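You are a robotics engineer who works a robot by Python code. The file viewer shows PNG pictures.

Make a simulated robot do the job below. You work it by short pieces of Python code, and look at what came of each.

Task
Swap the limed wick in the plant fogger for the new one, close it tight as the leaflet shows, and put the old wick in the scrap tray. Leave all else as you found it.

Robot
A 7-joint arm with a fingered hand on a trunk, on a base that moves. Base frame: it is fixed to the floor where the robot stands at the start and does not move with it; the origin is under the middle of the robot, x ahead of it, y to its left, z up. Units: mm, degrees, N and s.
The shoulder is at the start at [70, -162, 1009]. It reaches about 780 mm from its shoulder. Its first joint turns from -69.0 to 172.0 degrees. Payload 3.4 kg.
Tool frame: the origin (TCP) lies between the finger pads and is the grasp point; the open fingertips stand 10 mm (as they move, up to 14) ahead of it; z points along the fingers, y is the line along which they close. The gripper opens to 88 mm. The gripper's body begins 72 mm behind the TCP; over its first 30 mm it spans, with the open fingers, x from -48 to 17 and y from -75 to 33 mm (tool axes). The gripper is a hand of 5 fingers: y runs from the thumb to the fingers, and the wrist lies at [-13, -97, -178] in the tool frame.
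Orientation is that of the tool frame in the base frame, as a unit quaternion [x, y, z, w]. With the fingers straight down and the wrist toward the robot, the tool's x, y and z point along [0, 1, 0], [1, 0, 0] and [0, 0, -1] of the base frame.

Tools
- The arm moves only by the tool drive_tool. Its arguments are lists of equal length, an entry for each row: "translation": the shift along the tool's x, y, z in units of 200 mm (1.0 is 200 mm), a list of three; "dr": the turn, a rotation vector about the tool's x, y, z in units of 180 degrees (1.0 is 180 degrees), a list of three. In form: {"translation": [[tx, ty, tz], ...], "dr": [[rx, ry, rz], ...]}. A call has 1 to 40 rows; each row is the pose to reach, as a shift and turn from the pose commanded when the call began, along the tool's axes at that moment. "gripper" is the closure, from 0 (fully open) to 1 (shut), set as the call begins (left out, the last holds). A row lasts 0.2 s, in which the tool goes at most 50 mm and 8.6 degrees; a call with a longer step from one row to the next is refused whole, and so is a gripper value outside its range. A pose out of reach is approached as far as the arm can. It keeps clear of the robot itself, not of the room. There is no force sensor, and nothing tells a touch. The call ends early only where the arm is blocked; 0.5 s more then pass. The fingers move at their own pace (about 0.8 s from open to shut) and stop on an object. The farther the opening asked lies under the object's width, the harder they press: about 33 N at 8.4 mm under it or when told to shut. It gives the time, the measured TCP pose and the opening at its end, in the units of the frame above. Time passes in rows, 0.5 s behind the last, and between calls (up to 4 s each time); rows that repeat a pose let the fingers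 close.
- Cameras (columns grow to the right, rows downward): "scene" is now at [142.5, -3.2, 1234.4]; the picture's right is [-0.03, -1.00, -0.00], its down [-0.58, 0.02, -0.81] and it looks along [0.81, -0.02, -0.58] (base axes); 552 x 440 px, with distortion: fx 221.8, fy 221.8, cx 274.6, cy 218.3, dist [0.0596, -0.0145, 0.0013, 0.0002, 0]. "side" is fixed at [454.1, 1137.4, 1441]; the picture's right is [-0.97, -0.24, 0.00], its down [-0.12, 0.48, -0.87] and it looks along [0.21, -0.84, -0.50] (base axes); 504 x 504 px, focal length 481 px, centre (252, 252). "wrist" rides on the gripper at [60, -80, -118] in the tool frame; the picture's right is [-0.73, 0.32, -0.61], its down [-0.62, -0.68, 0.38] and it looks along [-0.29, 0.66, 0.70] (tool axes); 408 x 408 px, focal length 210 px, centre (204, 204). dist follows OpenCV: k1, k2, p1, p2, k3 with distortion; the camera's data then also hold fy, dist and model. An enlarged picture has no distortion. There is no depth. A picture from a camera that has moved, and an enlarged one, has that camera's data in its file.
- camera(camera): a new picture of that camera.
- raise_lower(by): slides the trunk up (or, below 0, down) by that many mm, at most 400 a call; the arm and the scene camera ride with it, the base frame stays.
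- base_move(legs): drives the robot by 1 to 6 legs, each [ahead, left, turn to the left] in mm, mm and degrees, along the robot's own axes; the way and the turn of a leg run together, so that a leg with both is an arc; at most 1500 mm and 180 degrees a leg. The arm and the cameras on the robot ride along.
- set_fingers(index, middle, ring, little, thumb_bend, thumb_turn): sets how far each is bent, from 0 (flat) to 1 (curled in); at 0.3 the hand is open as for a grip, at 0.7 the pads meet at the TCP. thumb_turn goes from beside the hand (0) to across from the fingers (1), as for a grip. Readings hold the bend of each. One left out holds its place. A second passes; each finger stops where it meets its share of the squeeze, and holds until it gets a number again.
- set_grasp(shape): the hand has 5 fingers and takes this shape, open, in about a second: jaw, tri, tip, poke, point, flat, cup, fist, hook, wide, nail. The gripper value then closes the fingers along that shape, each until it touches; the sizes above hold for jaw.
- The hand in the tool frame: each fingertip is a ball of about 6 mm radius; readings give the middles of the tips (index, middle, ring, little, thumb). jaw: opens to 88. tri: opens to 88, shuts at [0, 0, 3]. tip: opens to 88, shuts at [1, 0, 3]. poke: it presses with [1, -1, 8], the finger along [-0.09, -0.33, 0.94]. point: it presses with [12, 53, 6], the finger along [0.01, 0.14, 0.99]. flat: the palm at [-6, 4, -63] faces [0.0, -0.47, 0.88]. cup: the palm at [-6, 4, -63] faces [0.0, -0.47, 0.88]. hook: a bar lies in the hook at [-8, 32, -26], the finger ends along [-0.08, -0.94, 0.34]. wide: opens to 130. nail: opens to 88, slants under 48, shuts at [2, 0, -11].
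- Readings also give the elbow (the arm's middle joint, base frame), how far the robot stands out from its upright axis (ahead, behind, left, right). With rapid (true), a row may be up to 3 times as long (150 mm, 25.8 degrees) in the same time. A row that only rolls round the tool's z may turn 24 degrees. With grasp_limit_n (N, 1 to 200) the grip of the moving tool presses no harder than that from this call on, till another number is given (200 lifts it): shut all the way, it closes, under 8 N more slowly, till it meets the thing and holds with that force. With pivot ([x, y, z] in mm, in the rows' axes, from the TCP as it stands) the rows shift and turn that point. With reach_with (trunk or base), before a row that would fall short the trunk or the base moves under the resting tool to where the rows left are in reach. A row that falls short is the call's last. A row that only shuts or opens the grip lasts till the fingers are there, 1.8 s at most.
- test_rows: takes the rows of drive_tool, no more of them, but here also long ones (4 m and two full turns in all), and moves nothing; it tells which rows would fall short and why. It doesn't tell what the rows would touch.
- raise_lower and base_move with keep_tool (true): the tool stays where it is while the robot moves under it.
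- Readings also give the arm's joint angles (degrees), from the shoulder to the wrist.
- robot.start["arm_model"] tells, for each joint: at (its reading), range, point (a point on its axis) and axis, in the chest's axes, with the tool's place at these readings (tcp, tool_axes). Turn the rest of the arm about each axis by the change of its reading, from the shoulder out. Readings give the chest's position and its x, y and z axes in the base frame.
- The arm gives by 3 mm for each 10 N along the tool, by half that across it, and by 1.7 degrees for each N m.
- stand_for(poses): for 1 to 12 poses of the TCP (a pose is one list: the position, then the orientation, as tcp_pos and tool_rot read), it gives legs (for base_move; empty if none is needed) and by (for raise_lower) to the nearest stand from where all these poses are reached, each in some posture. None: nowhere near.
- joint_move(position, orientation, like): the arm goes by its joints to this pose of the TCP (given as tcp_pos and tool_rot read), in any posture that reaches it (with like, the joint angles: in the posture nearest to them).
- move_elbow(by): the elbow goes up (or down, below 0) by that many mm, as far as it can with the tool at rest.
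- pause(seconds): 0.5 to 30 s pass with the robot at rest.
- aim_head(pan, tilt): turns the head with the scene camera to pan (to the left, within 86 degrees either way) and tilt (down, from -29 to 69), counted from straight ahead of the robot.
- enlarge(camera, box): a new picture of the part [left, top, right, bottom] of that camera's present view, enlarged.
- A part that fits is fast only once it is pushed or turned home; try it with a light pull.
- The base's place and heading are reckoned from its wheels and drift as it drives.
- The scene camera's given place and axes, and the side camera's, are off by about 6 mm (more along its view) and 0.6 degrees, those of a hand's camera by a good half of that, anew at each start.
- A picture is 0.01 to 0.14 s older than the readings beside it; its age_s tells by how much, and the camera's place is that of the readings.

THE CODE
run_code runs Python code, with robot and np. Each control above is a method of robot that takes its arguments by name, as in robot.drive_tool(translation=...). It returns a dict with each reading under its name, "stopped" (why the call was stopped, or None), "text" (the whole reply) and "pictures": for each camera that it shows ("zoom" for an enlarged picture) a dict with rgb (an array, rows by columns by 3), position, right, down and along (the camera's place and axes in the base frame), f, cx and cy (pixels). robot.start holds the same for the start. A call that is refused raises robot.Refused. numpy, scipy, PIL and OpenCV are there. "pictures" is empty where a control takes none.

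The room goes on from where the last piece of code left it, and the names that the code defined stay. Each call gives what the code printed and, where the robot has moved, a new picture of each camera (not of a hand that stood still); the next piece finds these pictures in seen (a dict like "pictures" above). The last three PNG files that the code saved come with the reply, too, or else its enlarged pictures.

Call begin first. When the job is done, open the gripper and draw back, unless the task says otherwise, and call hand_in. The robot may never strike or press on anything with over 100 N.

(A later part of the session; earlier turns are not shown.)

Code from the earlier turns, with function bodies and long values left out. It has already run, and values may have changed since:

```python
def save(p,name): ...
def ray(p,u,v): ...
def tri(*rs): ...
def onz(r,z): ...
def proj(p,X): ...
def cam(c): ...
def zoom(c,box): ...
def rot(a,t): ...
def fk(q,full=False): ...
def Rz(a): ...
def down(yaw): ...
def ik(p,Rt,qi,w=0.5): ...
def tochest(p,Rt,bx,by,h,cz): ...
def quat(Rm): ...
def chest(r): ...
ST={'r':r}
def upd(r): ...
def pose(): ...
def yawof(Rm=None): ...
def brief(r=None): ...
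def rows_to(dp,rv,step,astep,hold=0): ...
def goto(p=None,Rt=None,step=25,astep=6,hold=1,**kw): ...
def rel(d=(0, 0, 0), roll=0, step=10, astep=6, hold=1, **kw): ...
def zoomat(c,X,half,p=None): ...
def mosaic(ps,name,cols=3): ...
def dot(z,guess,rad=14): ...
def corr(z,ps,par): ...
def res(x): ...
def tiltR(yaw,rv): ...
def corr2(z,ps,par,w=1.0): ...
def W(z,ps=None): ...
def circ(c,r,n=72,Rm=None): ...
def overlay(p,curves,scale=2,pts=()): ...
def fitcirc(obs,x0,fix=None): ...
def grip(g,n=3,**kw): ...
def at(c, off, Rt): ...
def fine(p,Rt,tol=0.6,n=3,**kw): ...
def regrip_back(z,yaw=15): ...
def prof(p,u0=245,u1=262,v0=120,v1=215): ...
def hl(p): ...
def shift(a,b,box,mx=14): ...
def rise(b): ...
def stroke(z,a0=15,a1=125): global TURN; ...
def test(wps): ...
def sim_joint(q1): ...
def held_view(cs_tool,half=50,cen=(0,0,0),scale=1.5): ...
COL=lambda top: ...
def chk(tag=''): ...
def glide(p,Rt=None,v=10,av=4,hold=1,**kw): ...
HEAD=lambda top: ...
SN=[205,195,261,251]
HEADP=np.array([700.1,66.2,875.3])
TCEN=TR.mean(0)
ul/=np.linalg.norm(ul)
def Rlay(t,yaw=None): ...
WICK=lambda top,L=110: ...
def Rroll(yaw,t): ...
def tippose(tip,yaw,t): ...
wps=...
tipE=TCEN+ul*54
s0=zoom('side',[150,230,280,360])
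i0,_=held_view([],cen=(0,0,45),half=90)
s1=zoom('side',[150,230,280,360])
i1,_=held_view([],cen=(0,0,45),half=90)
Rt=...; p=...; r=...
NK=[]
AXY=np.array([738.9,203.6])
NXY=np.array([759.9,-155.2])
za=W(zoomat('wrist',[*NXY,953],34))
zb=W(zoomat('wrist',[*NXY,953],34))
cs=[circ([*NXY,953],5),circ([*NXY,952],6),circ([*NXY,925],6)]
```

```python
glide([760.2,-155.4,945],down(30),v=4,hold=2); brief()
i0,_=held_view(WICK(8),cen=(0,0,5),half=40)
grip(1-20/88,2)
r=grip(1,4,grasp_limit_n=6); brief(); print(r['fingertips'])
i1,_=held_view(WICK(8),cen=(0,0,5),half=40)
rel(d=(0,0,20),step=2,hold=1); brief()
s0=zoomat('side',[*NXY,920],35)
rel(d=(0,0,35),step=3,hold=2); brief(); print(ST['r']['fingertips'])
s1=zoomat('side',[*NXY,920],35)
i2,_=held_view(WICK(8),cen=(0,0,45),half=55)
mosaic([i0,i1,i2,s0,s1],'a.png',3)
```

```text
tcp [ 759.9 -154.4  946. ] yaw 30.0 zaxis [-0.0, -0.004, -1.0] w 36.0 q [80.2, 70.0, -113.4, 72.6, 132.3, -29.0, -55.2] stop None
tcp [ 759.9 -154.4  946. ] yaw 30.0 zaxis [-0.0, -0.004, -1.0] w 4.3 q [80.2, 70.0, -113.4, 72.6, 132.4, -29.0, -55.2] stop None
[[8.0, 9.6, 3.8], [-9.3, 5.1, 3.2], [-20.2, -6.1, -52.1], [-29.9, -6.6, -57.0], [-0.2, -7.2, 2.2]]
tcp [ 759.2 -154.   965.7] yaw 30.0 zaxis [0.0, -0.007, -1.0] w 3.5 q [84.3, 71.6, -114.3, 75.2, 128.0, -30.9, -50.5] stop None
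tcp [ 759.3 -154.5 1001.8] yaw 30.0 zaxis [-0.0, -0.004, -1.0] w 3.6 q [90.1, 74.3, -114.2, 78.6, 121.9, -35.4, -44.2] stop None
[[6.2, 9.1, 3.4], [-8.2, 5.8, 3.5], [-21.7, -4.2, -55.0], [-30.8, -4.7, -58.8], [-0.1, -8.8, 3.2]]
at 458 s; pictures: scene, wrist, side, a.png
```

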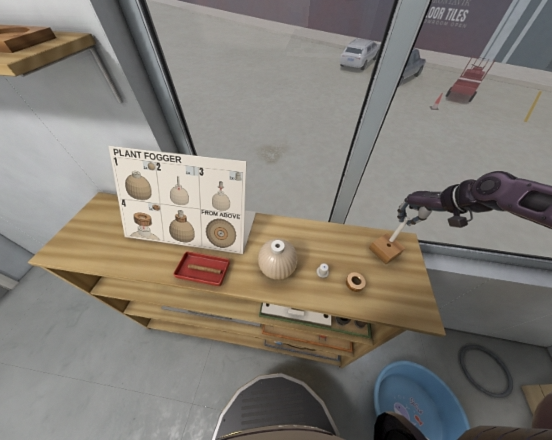

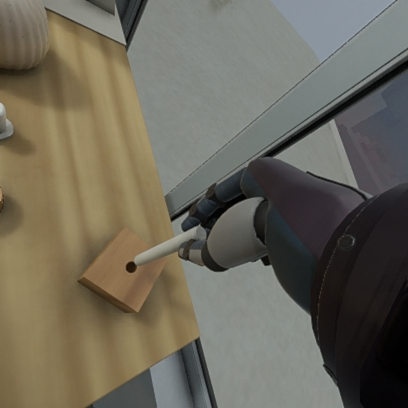

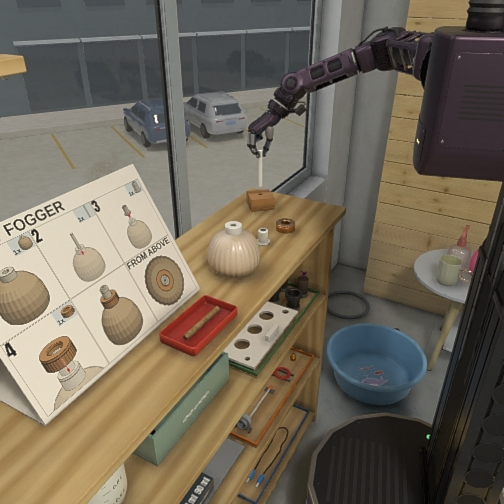

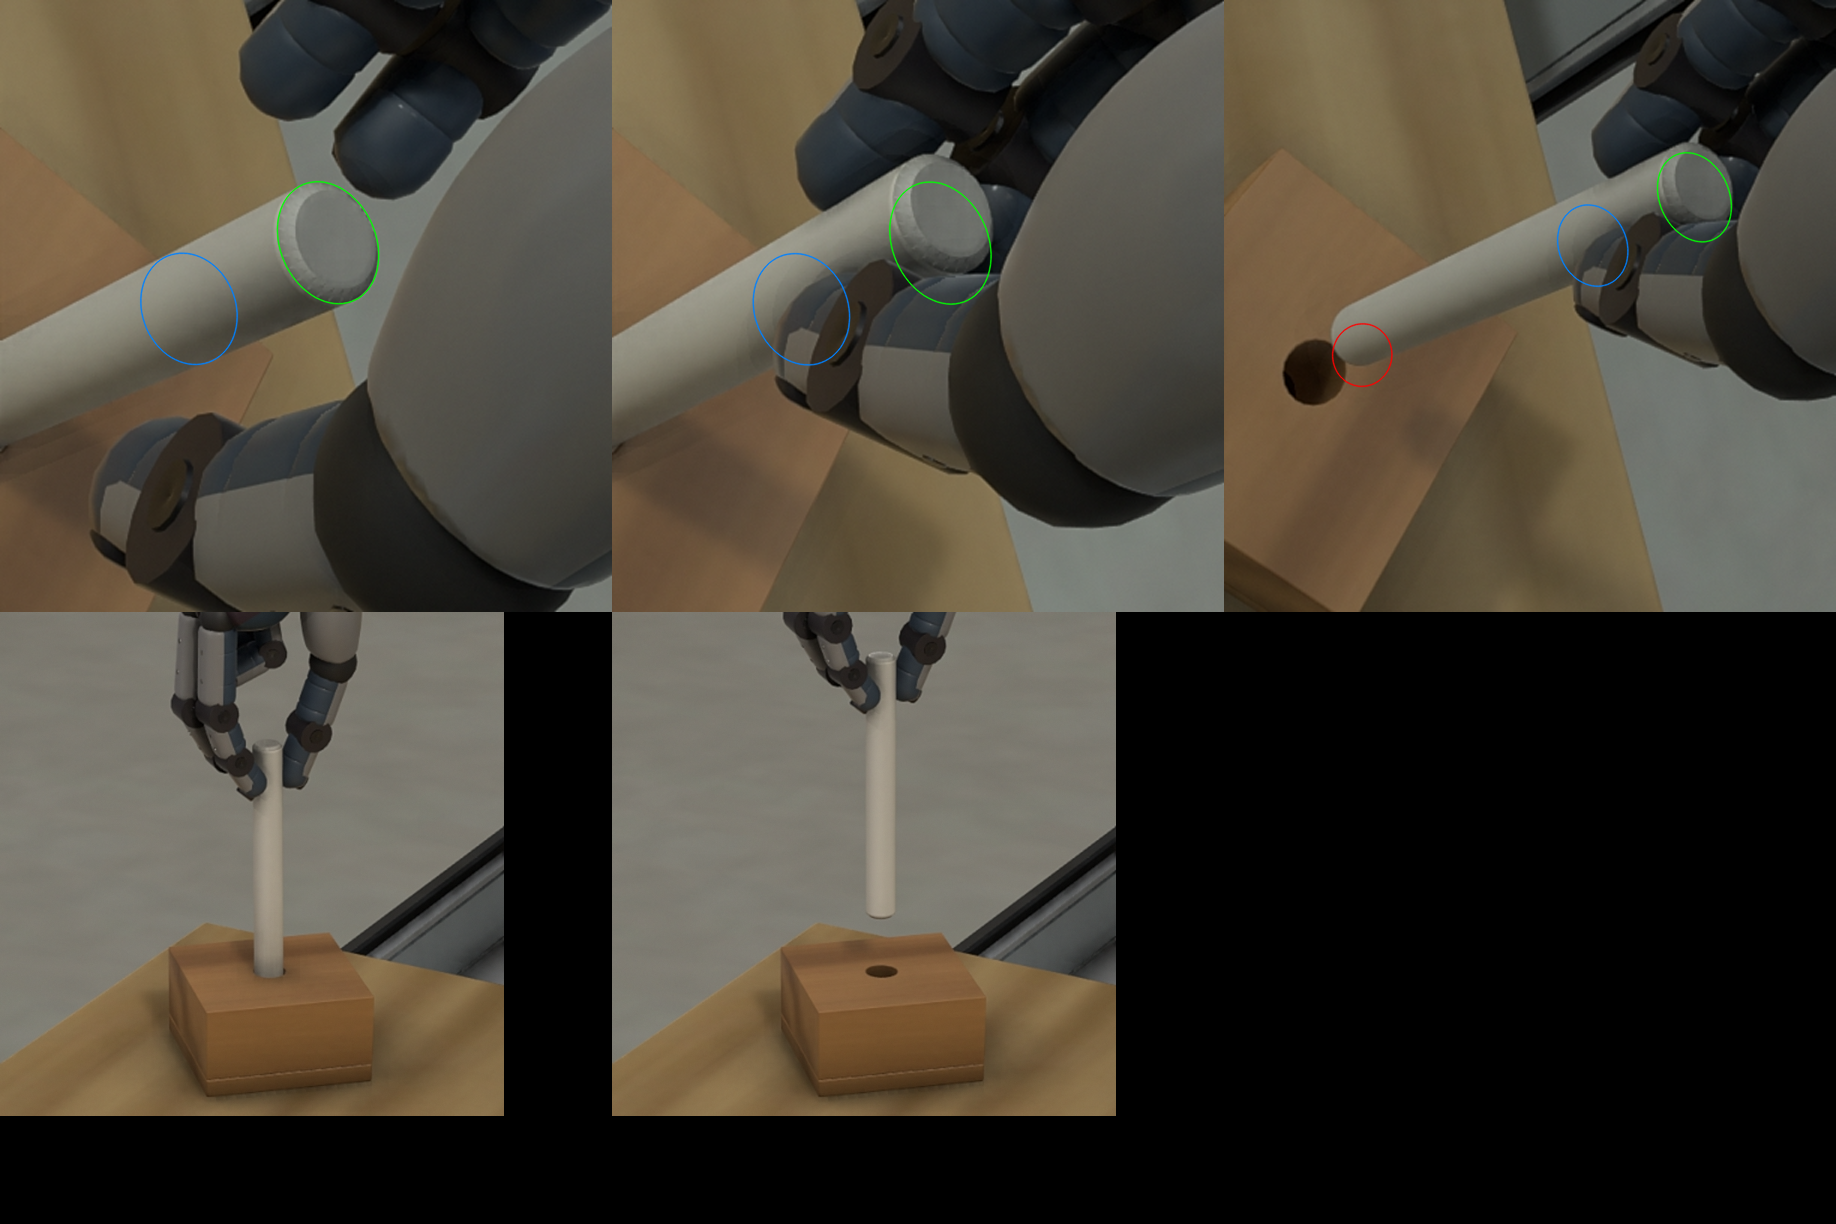

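```python
glide([750,-60,1060],down(30),v=8,hold=0); brief()
glide([*AXY,1076],down(30),v=8,hold=2); brief()
p,Rm=pose()
glide(np.array([*AXY,1062])-Rm@[2.5,2.5,0],down(30),v=3,hold=3); brief()
def tipviews():
    w=W(zoomat('wrist',[*AXY,958],34)); s=zoom('side',[218,208,248,238]); c_=zoomat('scene',[*AXY,965],20)
    return w,s,c_
w,s_,c_=tipviews()
mosaic([overlay(w,[circ([*AXY,952],8.2)],1.5),s_,c_],'a.png')
```

```text
tcp [ 750.2  -59.6 1057.9] yaw 30.0 zaxis [0.0, 0.0, -1.0] w 4.4 q [101.0, 75.8, -115.6, 101.7, 93.8, -37.9, -6.7] stop None
tcp [ 739.   202.7 1077.4] yaw 29.9 zaxis [-0.002, 0.001, -1.0] w 4.4 q [99.5, 41.9, -110.9, 119.7, 54.9, -52.0, 63.3] stop None
tcp [ 739.1  201.9 1062.3] yaw 29.9 zaxis [-0.002, 0.001, -1.0] w 3.7 q [97.2, 42.1, -111.2, 119.3, 52.1, -51.3, 64.0] stop None
at 472 s; pictures: scene, wrist, side, a.png
```

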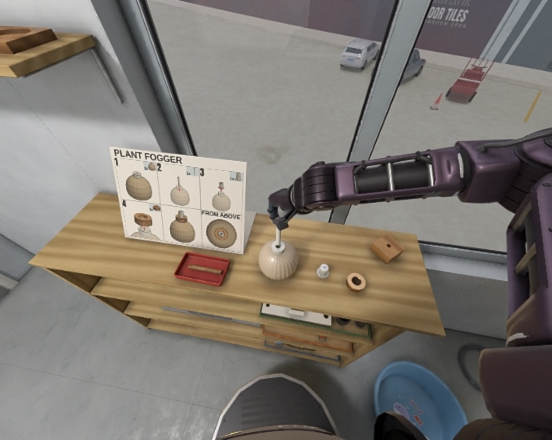

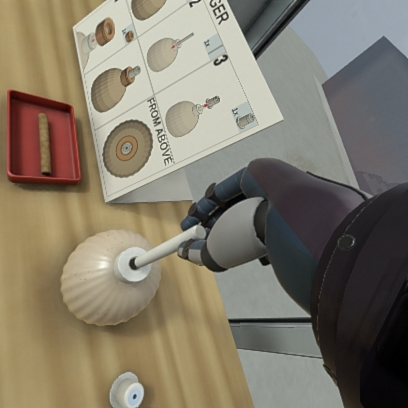

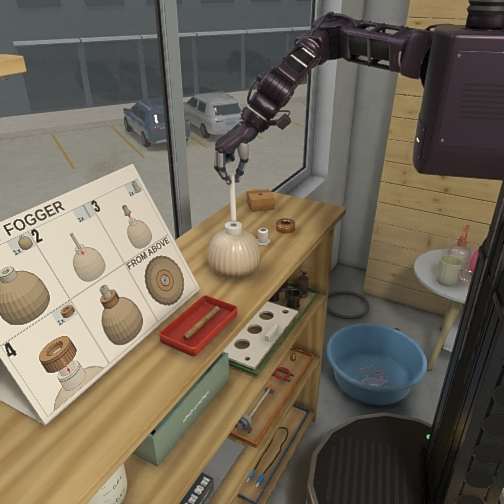

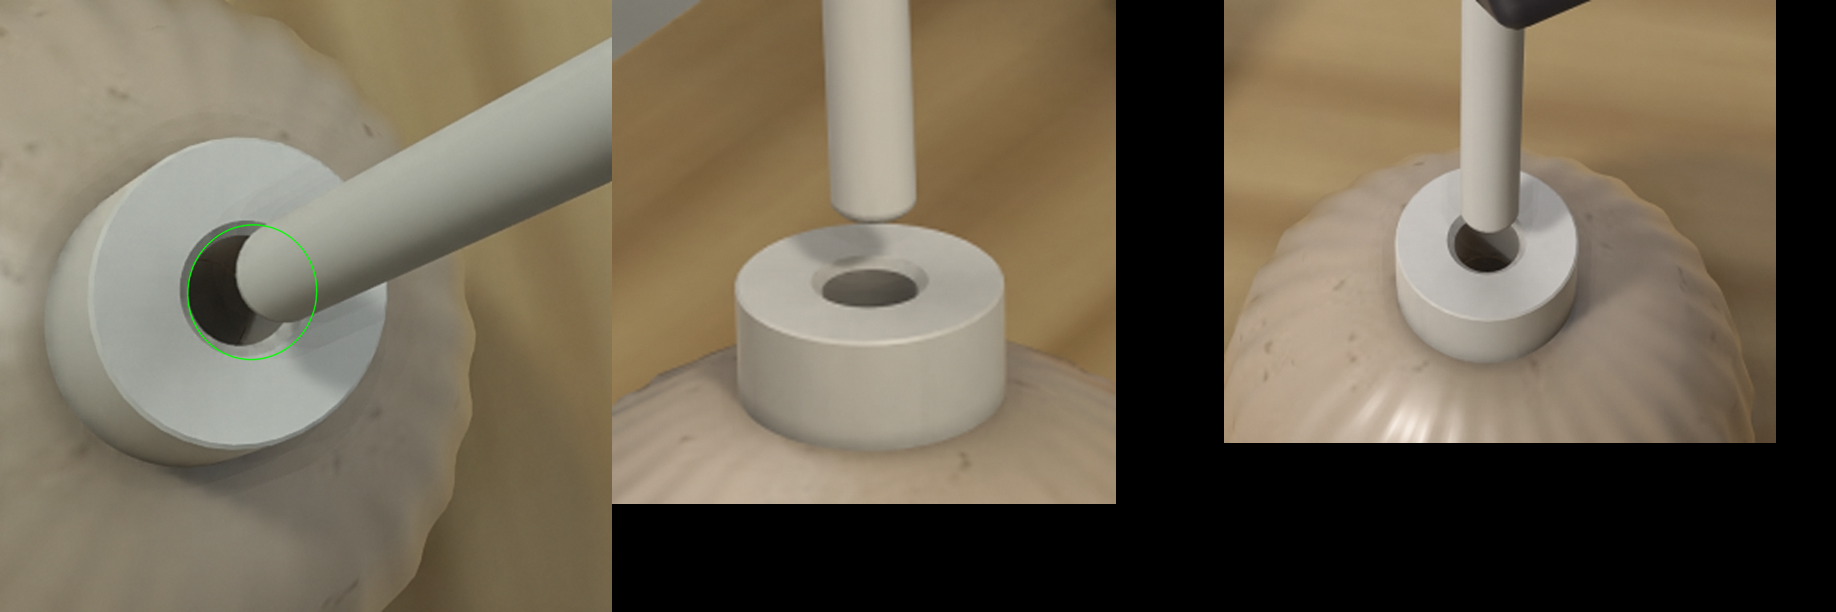

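```python
rel(d=(0.4,0.9,-8),step=2,hold=2); brief()
w,s_,c_=tipviews(); IM=[overlay(w,[],1.3),s_,c_]
mosaic(IM,'a.png')
```

```text
tcp [ 737.7  202.2 1054.4] yaw 30.0 zaxis [0.0, 0.004, -1.0] w 3.3 q [95.9, 41.7, -111.3, 118.9, 50.5, -51.1, 64.6] stop None
at 473 s; pictures: scene, wrist, side, a.png
```

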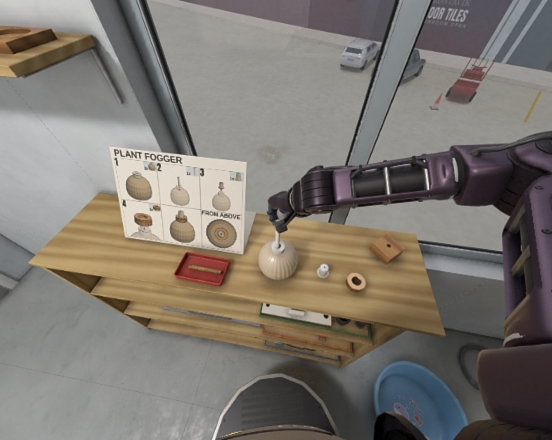

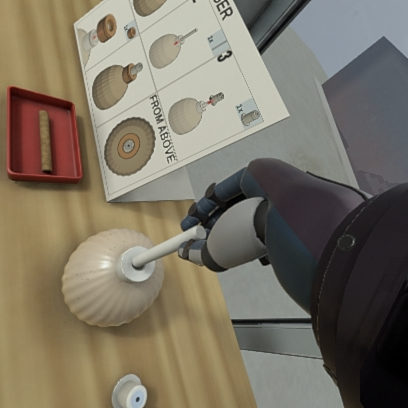

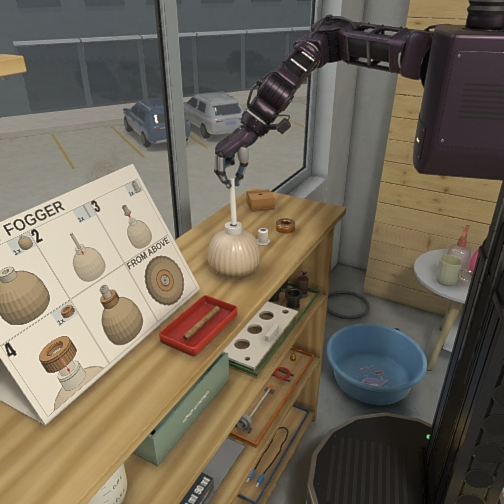

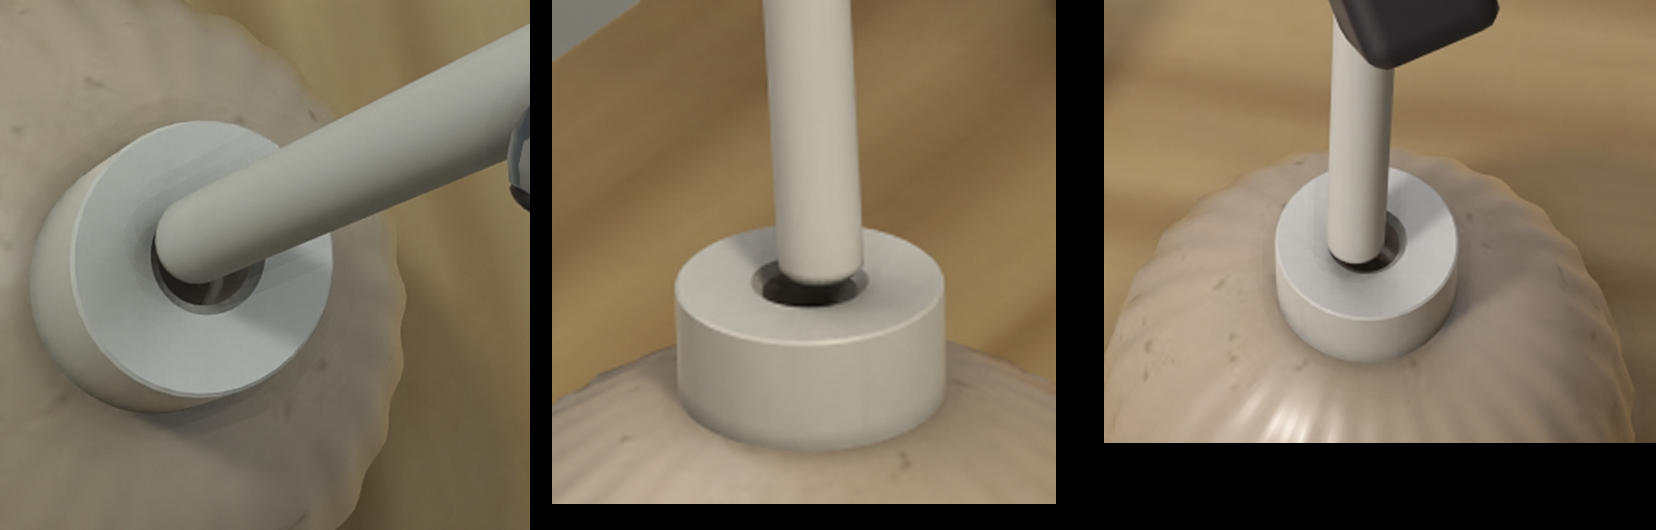

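```python
rel(d=(1.9,-1.9,0),step=1,hold=2); brief()
w,s_,c_=tipviews(); IM=[overlay(w,[],1.3),s_,c_]
mosaic(IM,'a.png')
```

```text
tcp [ 740.1  199.  1052.6] yaw 29.9 zaxis [0.0, 0.004, -1.0] w 3.4 q [95.9, 42.0, -111.4, 118.6, 50.9, -50.7, 64.0] stop None
at 474 s; pictures: scene, wrist, side, a.png
```

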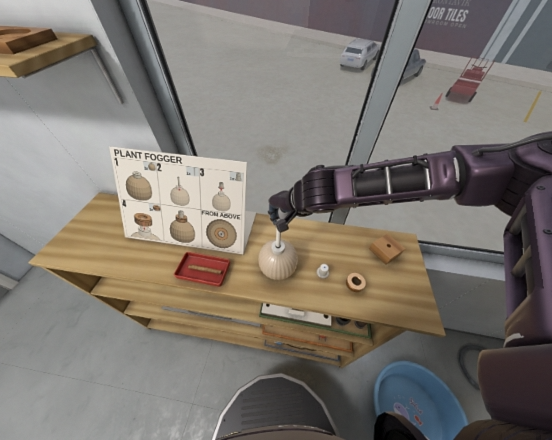

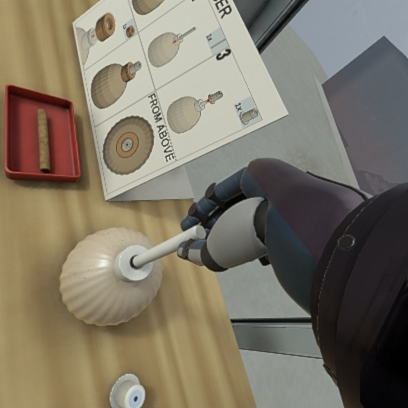

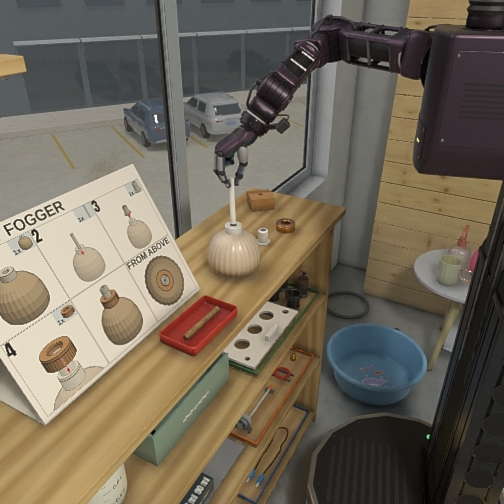

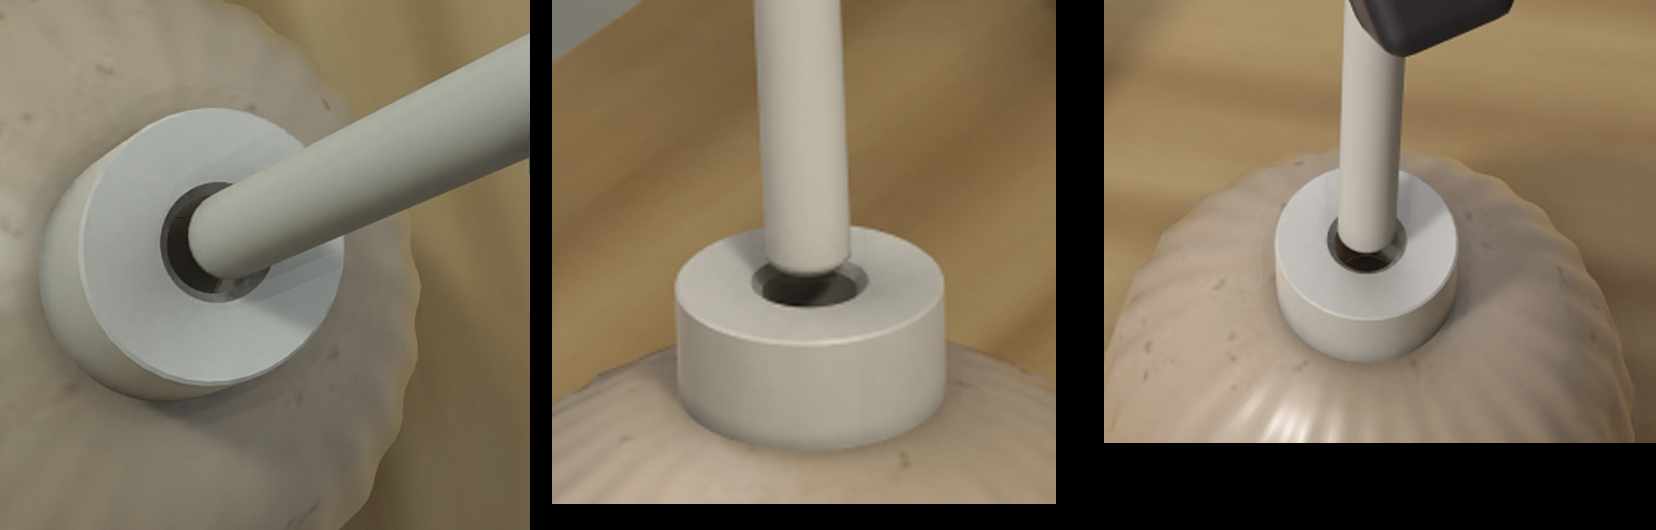

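```python
rel(d=(0,0,-9),step=1.2,hold=2); brief()
w,s_,c_=tipviews(); i2,_=held_view(WICK(8),cen=(0,0,45),half=55,scale=1.3)
mosaic([i2,s_,c_],'a.png')
```

```text
tcp [ 740.8  200.2 1044. ] yaw 30.0 zaxis [0.0, 0.004, -1.0] w 3.4 q [94.5, 41.9, -111.5, 118.0, 49.3, -50.3, 64.4] stop None
at 476 s; pictures: scene, wrist, side, a.png
```

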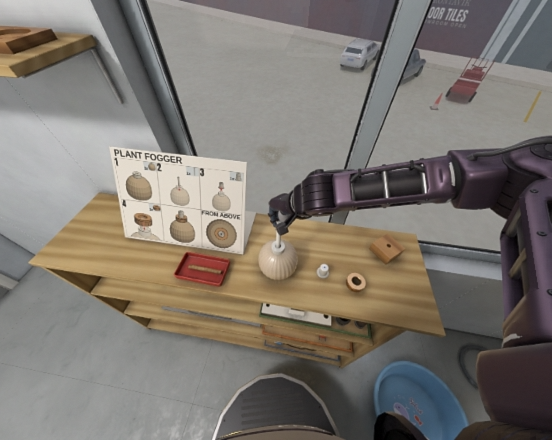

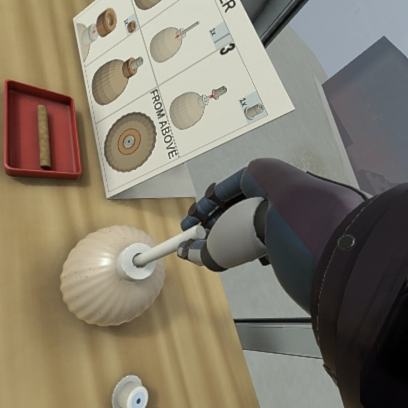

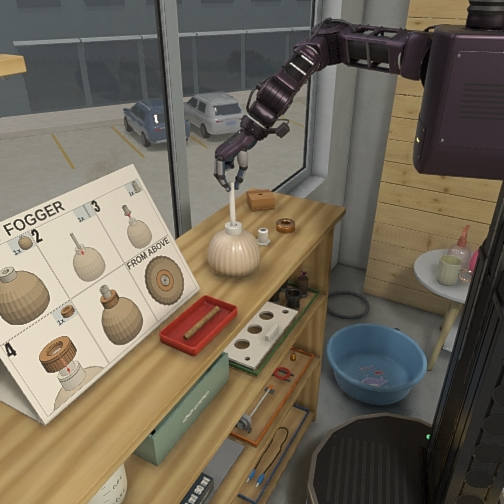

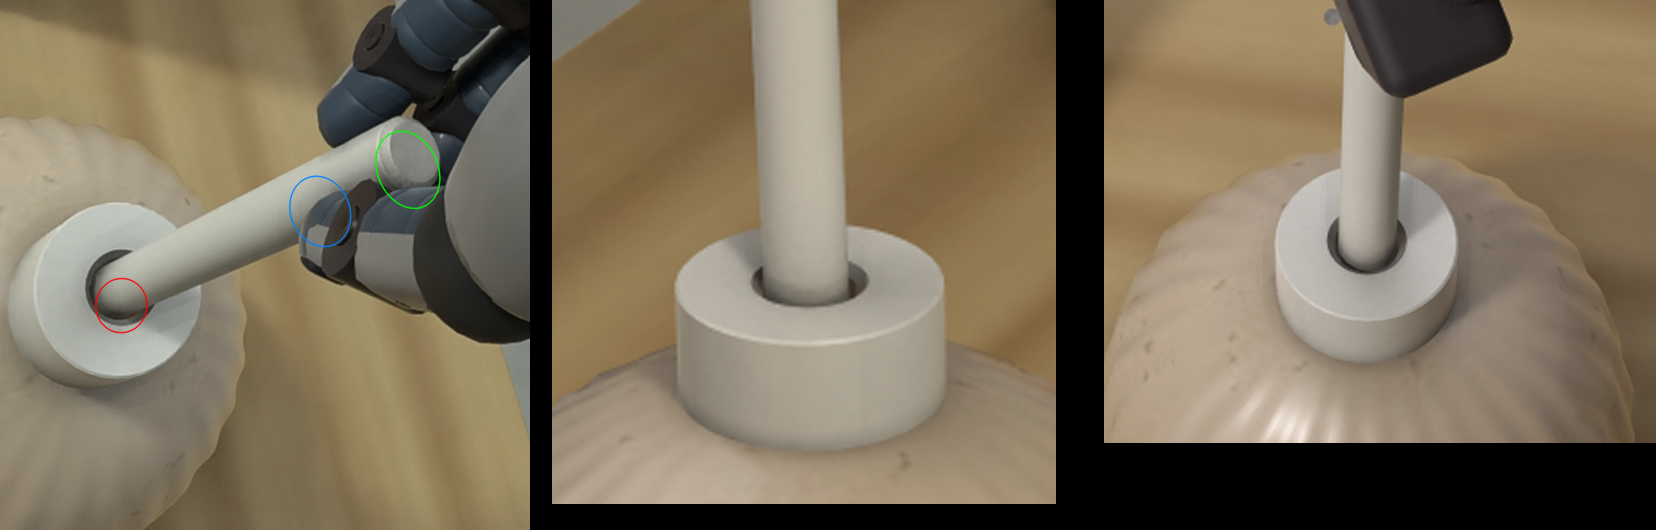

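```python
IM=[]
rel(d=(-1.8,1.2,-20),step=2,hold=1); brief(); i2,_=held_view(WICK(8),cen=(0,0,25),half=50,scale=1.25); IM.append(i2)
rel(d=(0,0,-30),step=2.5,hold=1); brief(); i2,_=held_view(WICK(8),cen=(0,0,25),half=50,scale=1.25); IM.append(i2)
rel(d=(0,0,-20),step=2,hold=2); brief(); i2,_=held_view(WICK(8),cen=(0,0,25),half=50,scale=1.25); IM.append(i2)
IM.append(zoom('side',SN))
mosaic(IM,'a.png',2)
```

```text
tcp [ 738.6  200.1 1024. ] yaw 29.8 zaxis [-0.001, 0.003, -1.0] w 3.4 q [90.8, 41.1, -112.2, 116.7, 44.6, -49.4, 66.4] stop None
tcp [740.4 200.3 994.5] yaw 30.0 zaxis [0.0, 0.004, -1.0] w 3.4 q [86.0, 40.4, -112.3, 114.4, 39.5, -48.1, 67.6] stop None
tcp [738.2 199.8 975.4] yaw 29.9 zaxis [0.0, 0.004, -1.0] w 3.6 q [82.9, 39.8, -112.2, 112.4, 36.5, -47.1, 68.3] stop None
at 484 s; pictures: scene, wrist, side, a.png
```

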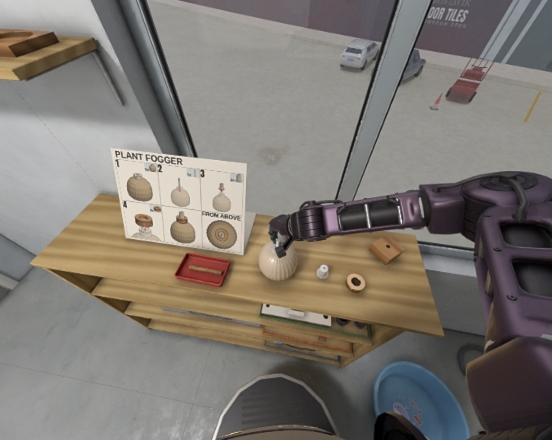

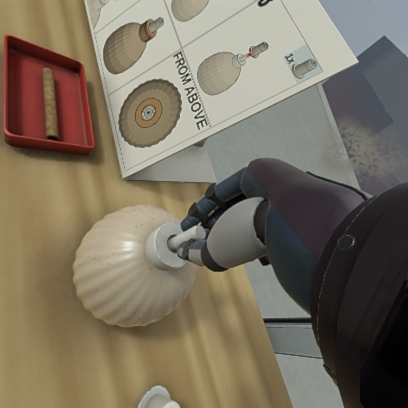

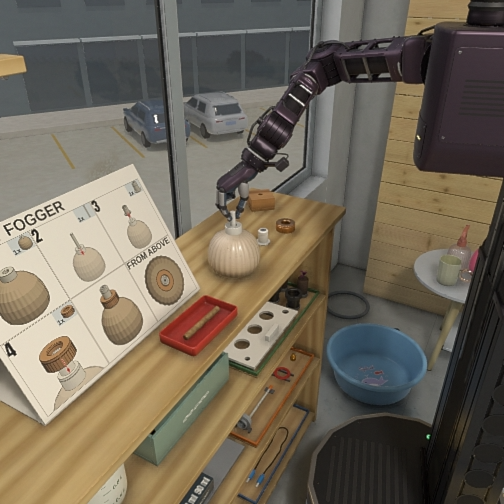

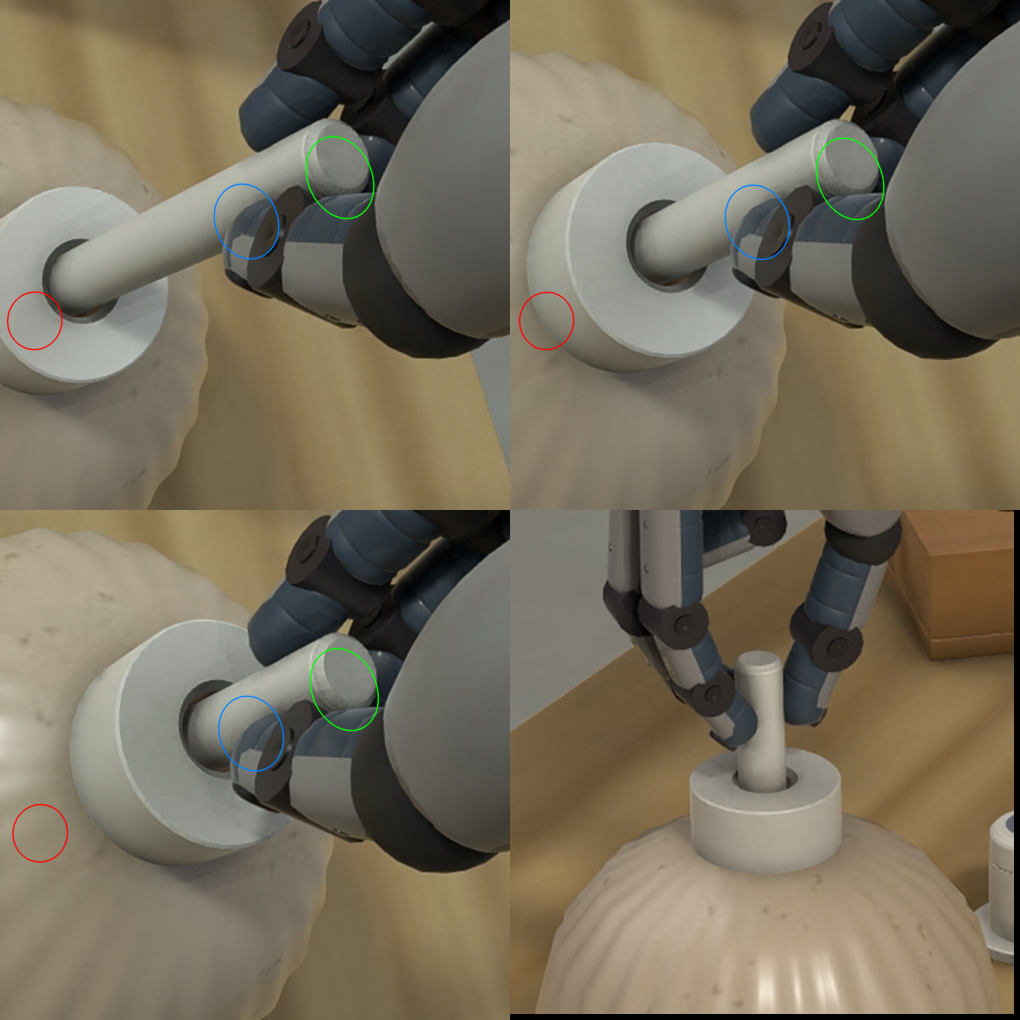

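```python
rel(d=(0,0.5,-9.5),step=1.5,hold=2); brief(); s1=zoom('side',SN)
grip(1-32/88,4); s2_=zoom('side',SN)
rel(d=(0,0,45),step=5,hold=2); brief(); s3=zoom('side',SN)
za=W(zoomat('wrist',[*AXY,965],34))
mosaic([s1,s2_,s3,overlay(za,[circ([*AXY,952],18.5),circ([*AXY,976],5)],1.25)],'a.png',2)
```

```text
tcp [738.6 201.6 966.9] yaw 30.0 zaxis [0.002, 0.003, -1.0] w 3.7 q [81.5, 39.4, -112.1, 111.5, 35.2, -46.6, 68.6] stop None
tcp [ 739.4  201.5 1010.4] yaw 30.0 zaxis [0.0, 0.004, -1.0] w 31.6 q [88.1, 40.8, -111.8, 115.6, 42.1, -49.0, 66.8] stop None
at 491 s; pictures: scene, wrist, side, a.png
```

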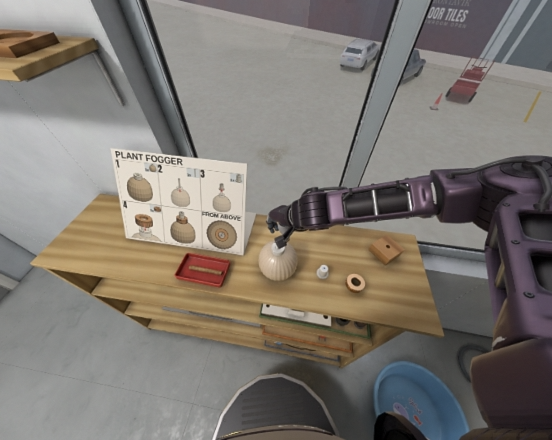

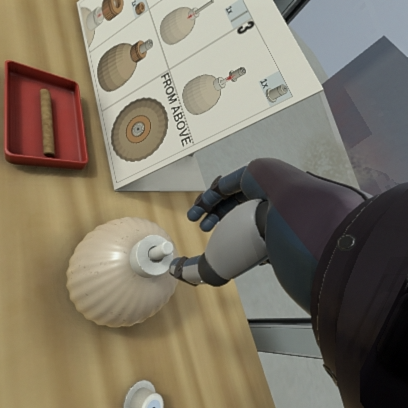

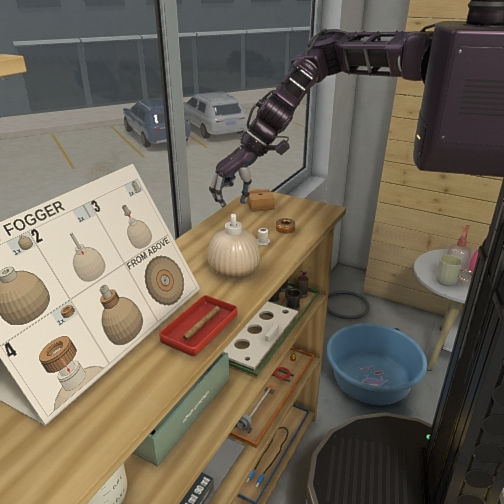

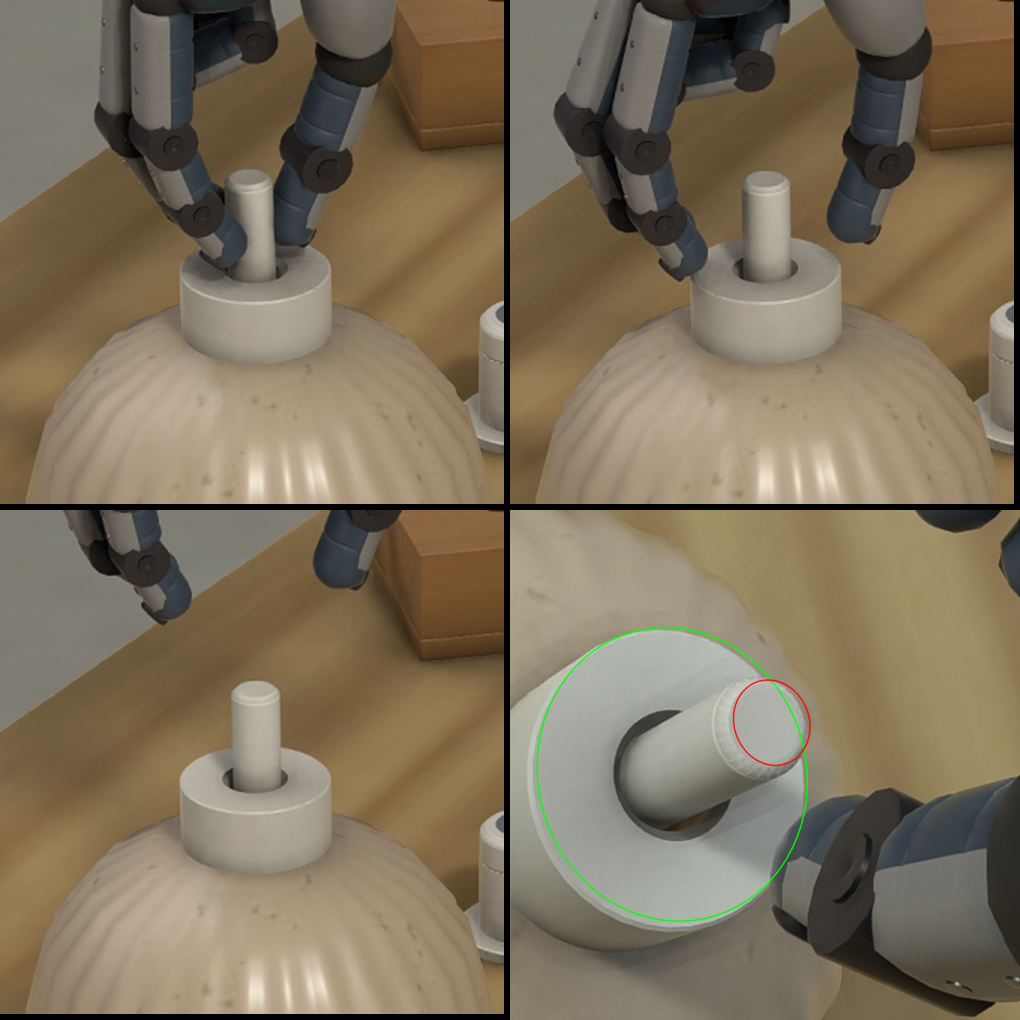

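```python
grip(1-46/88,2)
glide([*HEADP[:2],1000],down(50),v=15,av=6,hold=0)
glide([*HEADP[:2],905],down(50),v=12,hold=2); brief()
za=W(zoomat('wrist',HEADP-[0,0,10],40))
d=dot(za,proj(za,HEADP),22); hp=onz(ray(za,*d),875.3); print(d,hp)
assert np.linalg.norm(hp-HEADP)<3
HEADP=(hp+HEADP)/2
glide([*HEADP[:2],863],down(50),v=4,hold=2); brief()
i0,_=held_view(HEAD(12.3),cen=(0,0,10),half=45)
grip(1-34/88,2)
r=grip(1,4,grasp_limit_n=6); brief(); print(r['fingertips'])
i1,_=held_view(HEAD(12.3),cen=(0,0,10),half=45)
rel(d=(0,0,12),step=2,hold=2); brief(); print(ST['r']['fingertips'])
i2,_=held_view(HEAD(12.3),cen=(0,0,10),half=45)
mosaic([i0,i1,i2],'a.png',3)
```

```text
tcp [700.3  65.7 904.9] yaw 50.0 zaxis [0.004, -0.006, -1.0] w 44.4 q [76.2, 58.8, -119.1, 102.8, 62.7, -16.0, 9.6] stop None
(np.float64(207.65565217391304), np.float64(174.2382608695652)) [700.25  65.81 875.3 ]
tcp [699.8  66.6 863.8] yaw 50.1 zaxis [-0.005, -0.002, -1.0] w 44.4 q [70.0, 54.7, -118.6, 95.5, 61.9, -11.3, 9.1] stop None
tcp [699.7  66.5 864. ] yaw 50.0 zaxis [-0.006, -0.004, -1.0] w 17.7 q [70.1, 54.7, -118.6, 95.6, 61.9, -11.3, 9.1] stop None
[[6.4, 13.1, 2.9], [-7.1, 14.0, 2.9], [-21.0, -5.0, -52.8], [-31.2, -4.7, -58.0], [0.3, -17.9, 3.6]]
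tcp [700.   65.4 875.1] yaw 50.0 zaxis [-0.006, -0.004, -1.0] w 16.2 q [71.8, 56.0, -118.8, 97.8, 62.4, -12.7, 8.9] stop None
[[7.2, 13.3, 4.4], [-8.0, 14.2, 4.0], [-22.4, -4.1, -54.8], [-30.9, -3.8, -58.7], [0.3, -17.9, 3.6]]
at 506 s; pictures: scene, wrist, side, a.png
```

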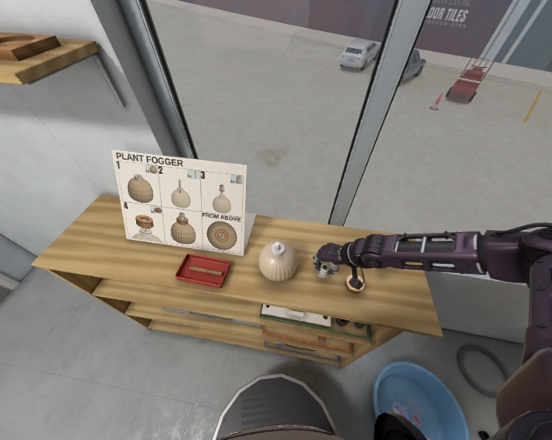

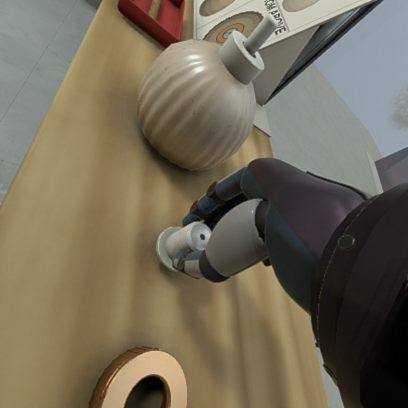

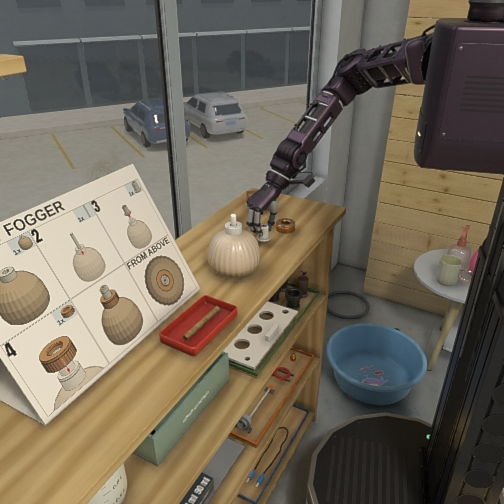

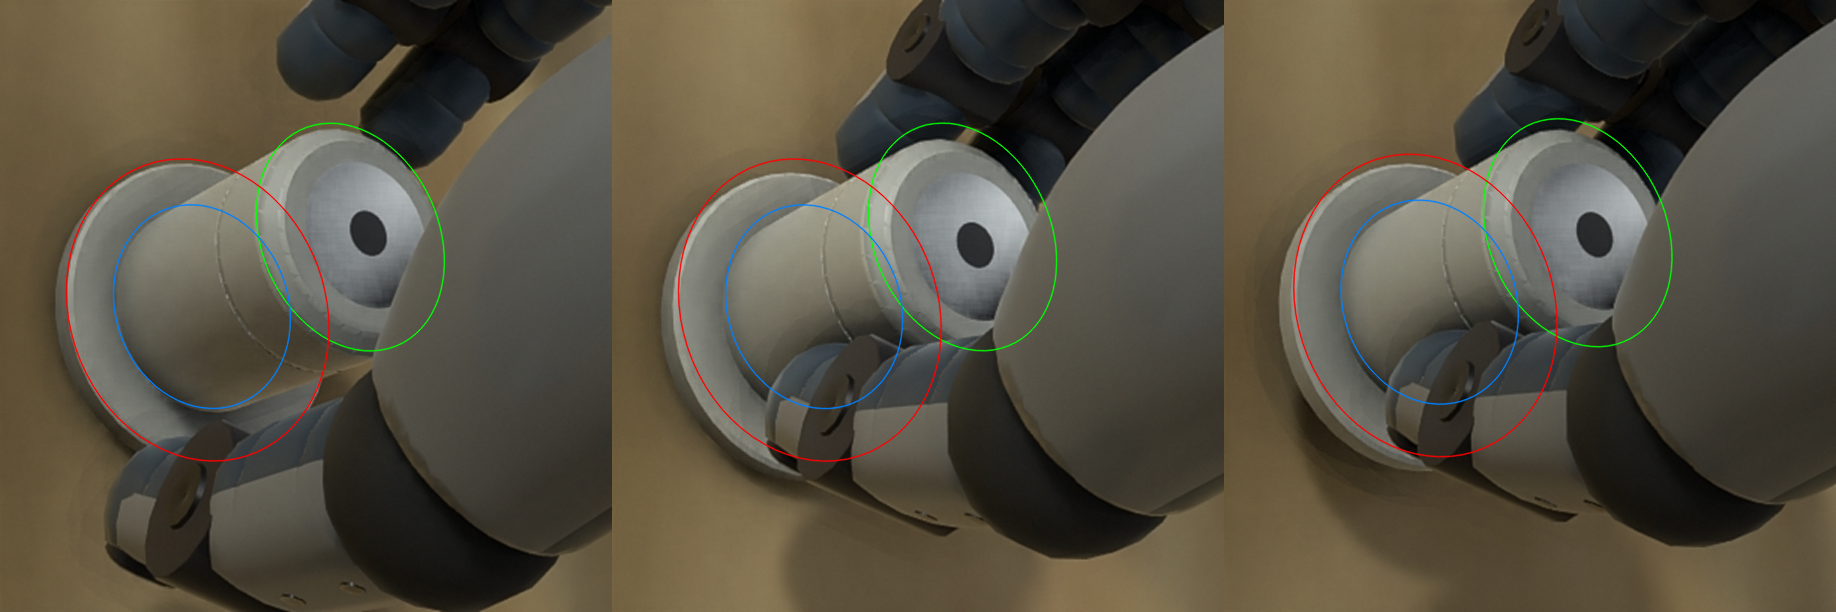

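```python
glide([*HEADP[:2],1020],down(50),v=8,hold=0); brief()
off=down(50)@np.array([0,-1.3,0])
glide(np.array([*AXY,1020])-off,down(50),v=8,hold=2); brief()
glide(np.array([*AXY,1008])-off,down(50),v=3,hold=3); brief()
def topviews():
    i,_=held_view(HEAD(12.3),cen=(0,0,35),half=48,scale=1.3); s=zoom('side',[210,190,256,236]); c_=zoomat('scene',[*AXY,980],22)
    return [i,s,c_]
mosaic(topviews(),'a.png')
```

```text
tcp [ 700.3   66.1 1020.4] yaw 50.0 zaxis [-0.004, 0.006, -1.0] w 15.6 q [91.4, 66.8, -117.4, 115.0, 78.4, -29.3, 1.3] stop None
tcp [ 739.2  205.2 1019.7] yaw 50.0 zaxis [0.001, -0.004, -1.0] w 16.9 q [85.3, 42.4, -108.6, 109.4, 59.1, -37.3, 32.0] stop None
tcp [ 740.9  204.1 1008.5] yaw 50.0 zaxis [0.001, -0.004, -1.0] w 18.3 q [83.7, 42.0, -108.7, 108.2, 57.7, -36.4, 32.1] stop None
at 518 s; pictures: scene, wrist, side, a.png
```

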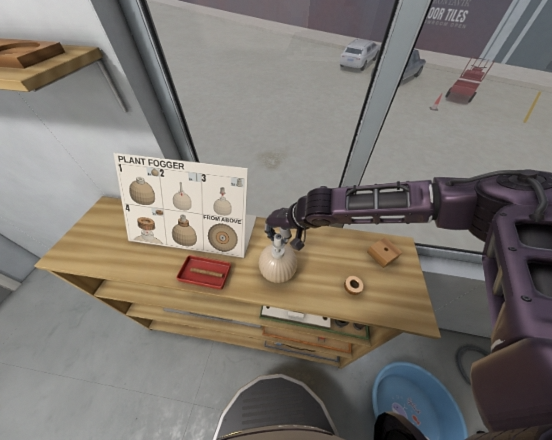

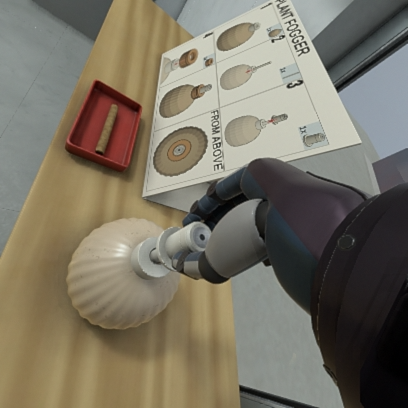

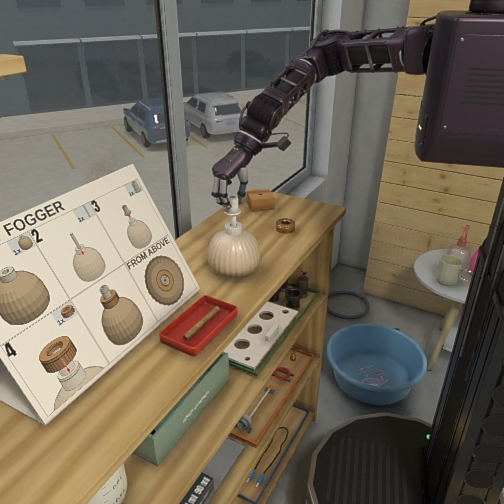

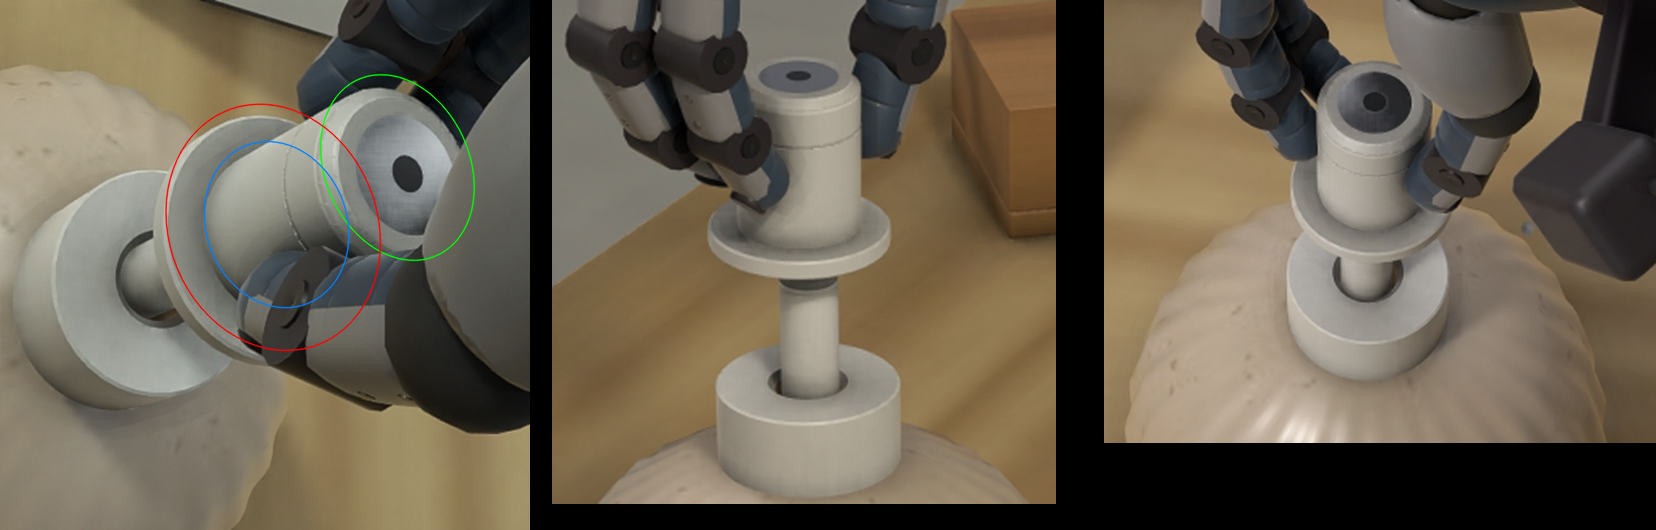

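```python
rel(d=(-2.1,1.4,-3),step=1.2,hold=2); brief()
mosaic(topviews(),'a.png')
```

```text
tcp [ 738.1  204.8 1003.6] yaw 50.0 zaxis [0.001, -0.004, -1.0] w 17.6 q [83.1, 42.1, -108.6, 108.5, 56.7, -36.4, 32.7] stop None
at 519 s; pictures: scene, wrist, side, a.png
```

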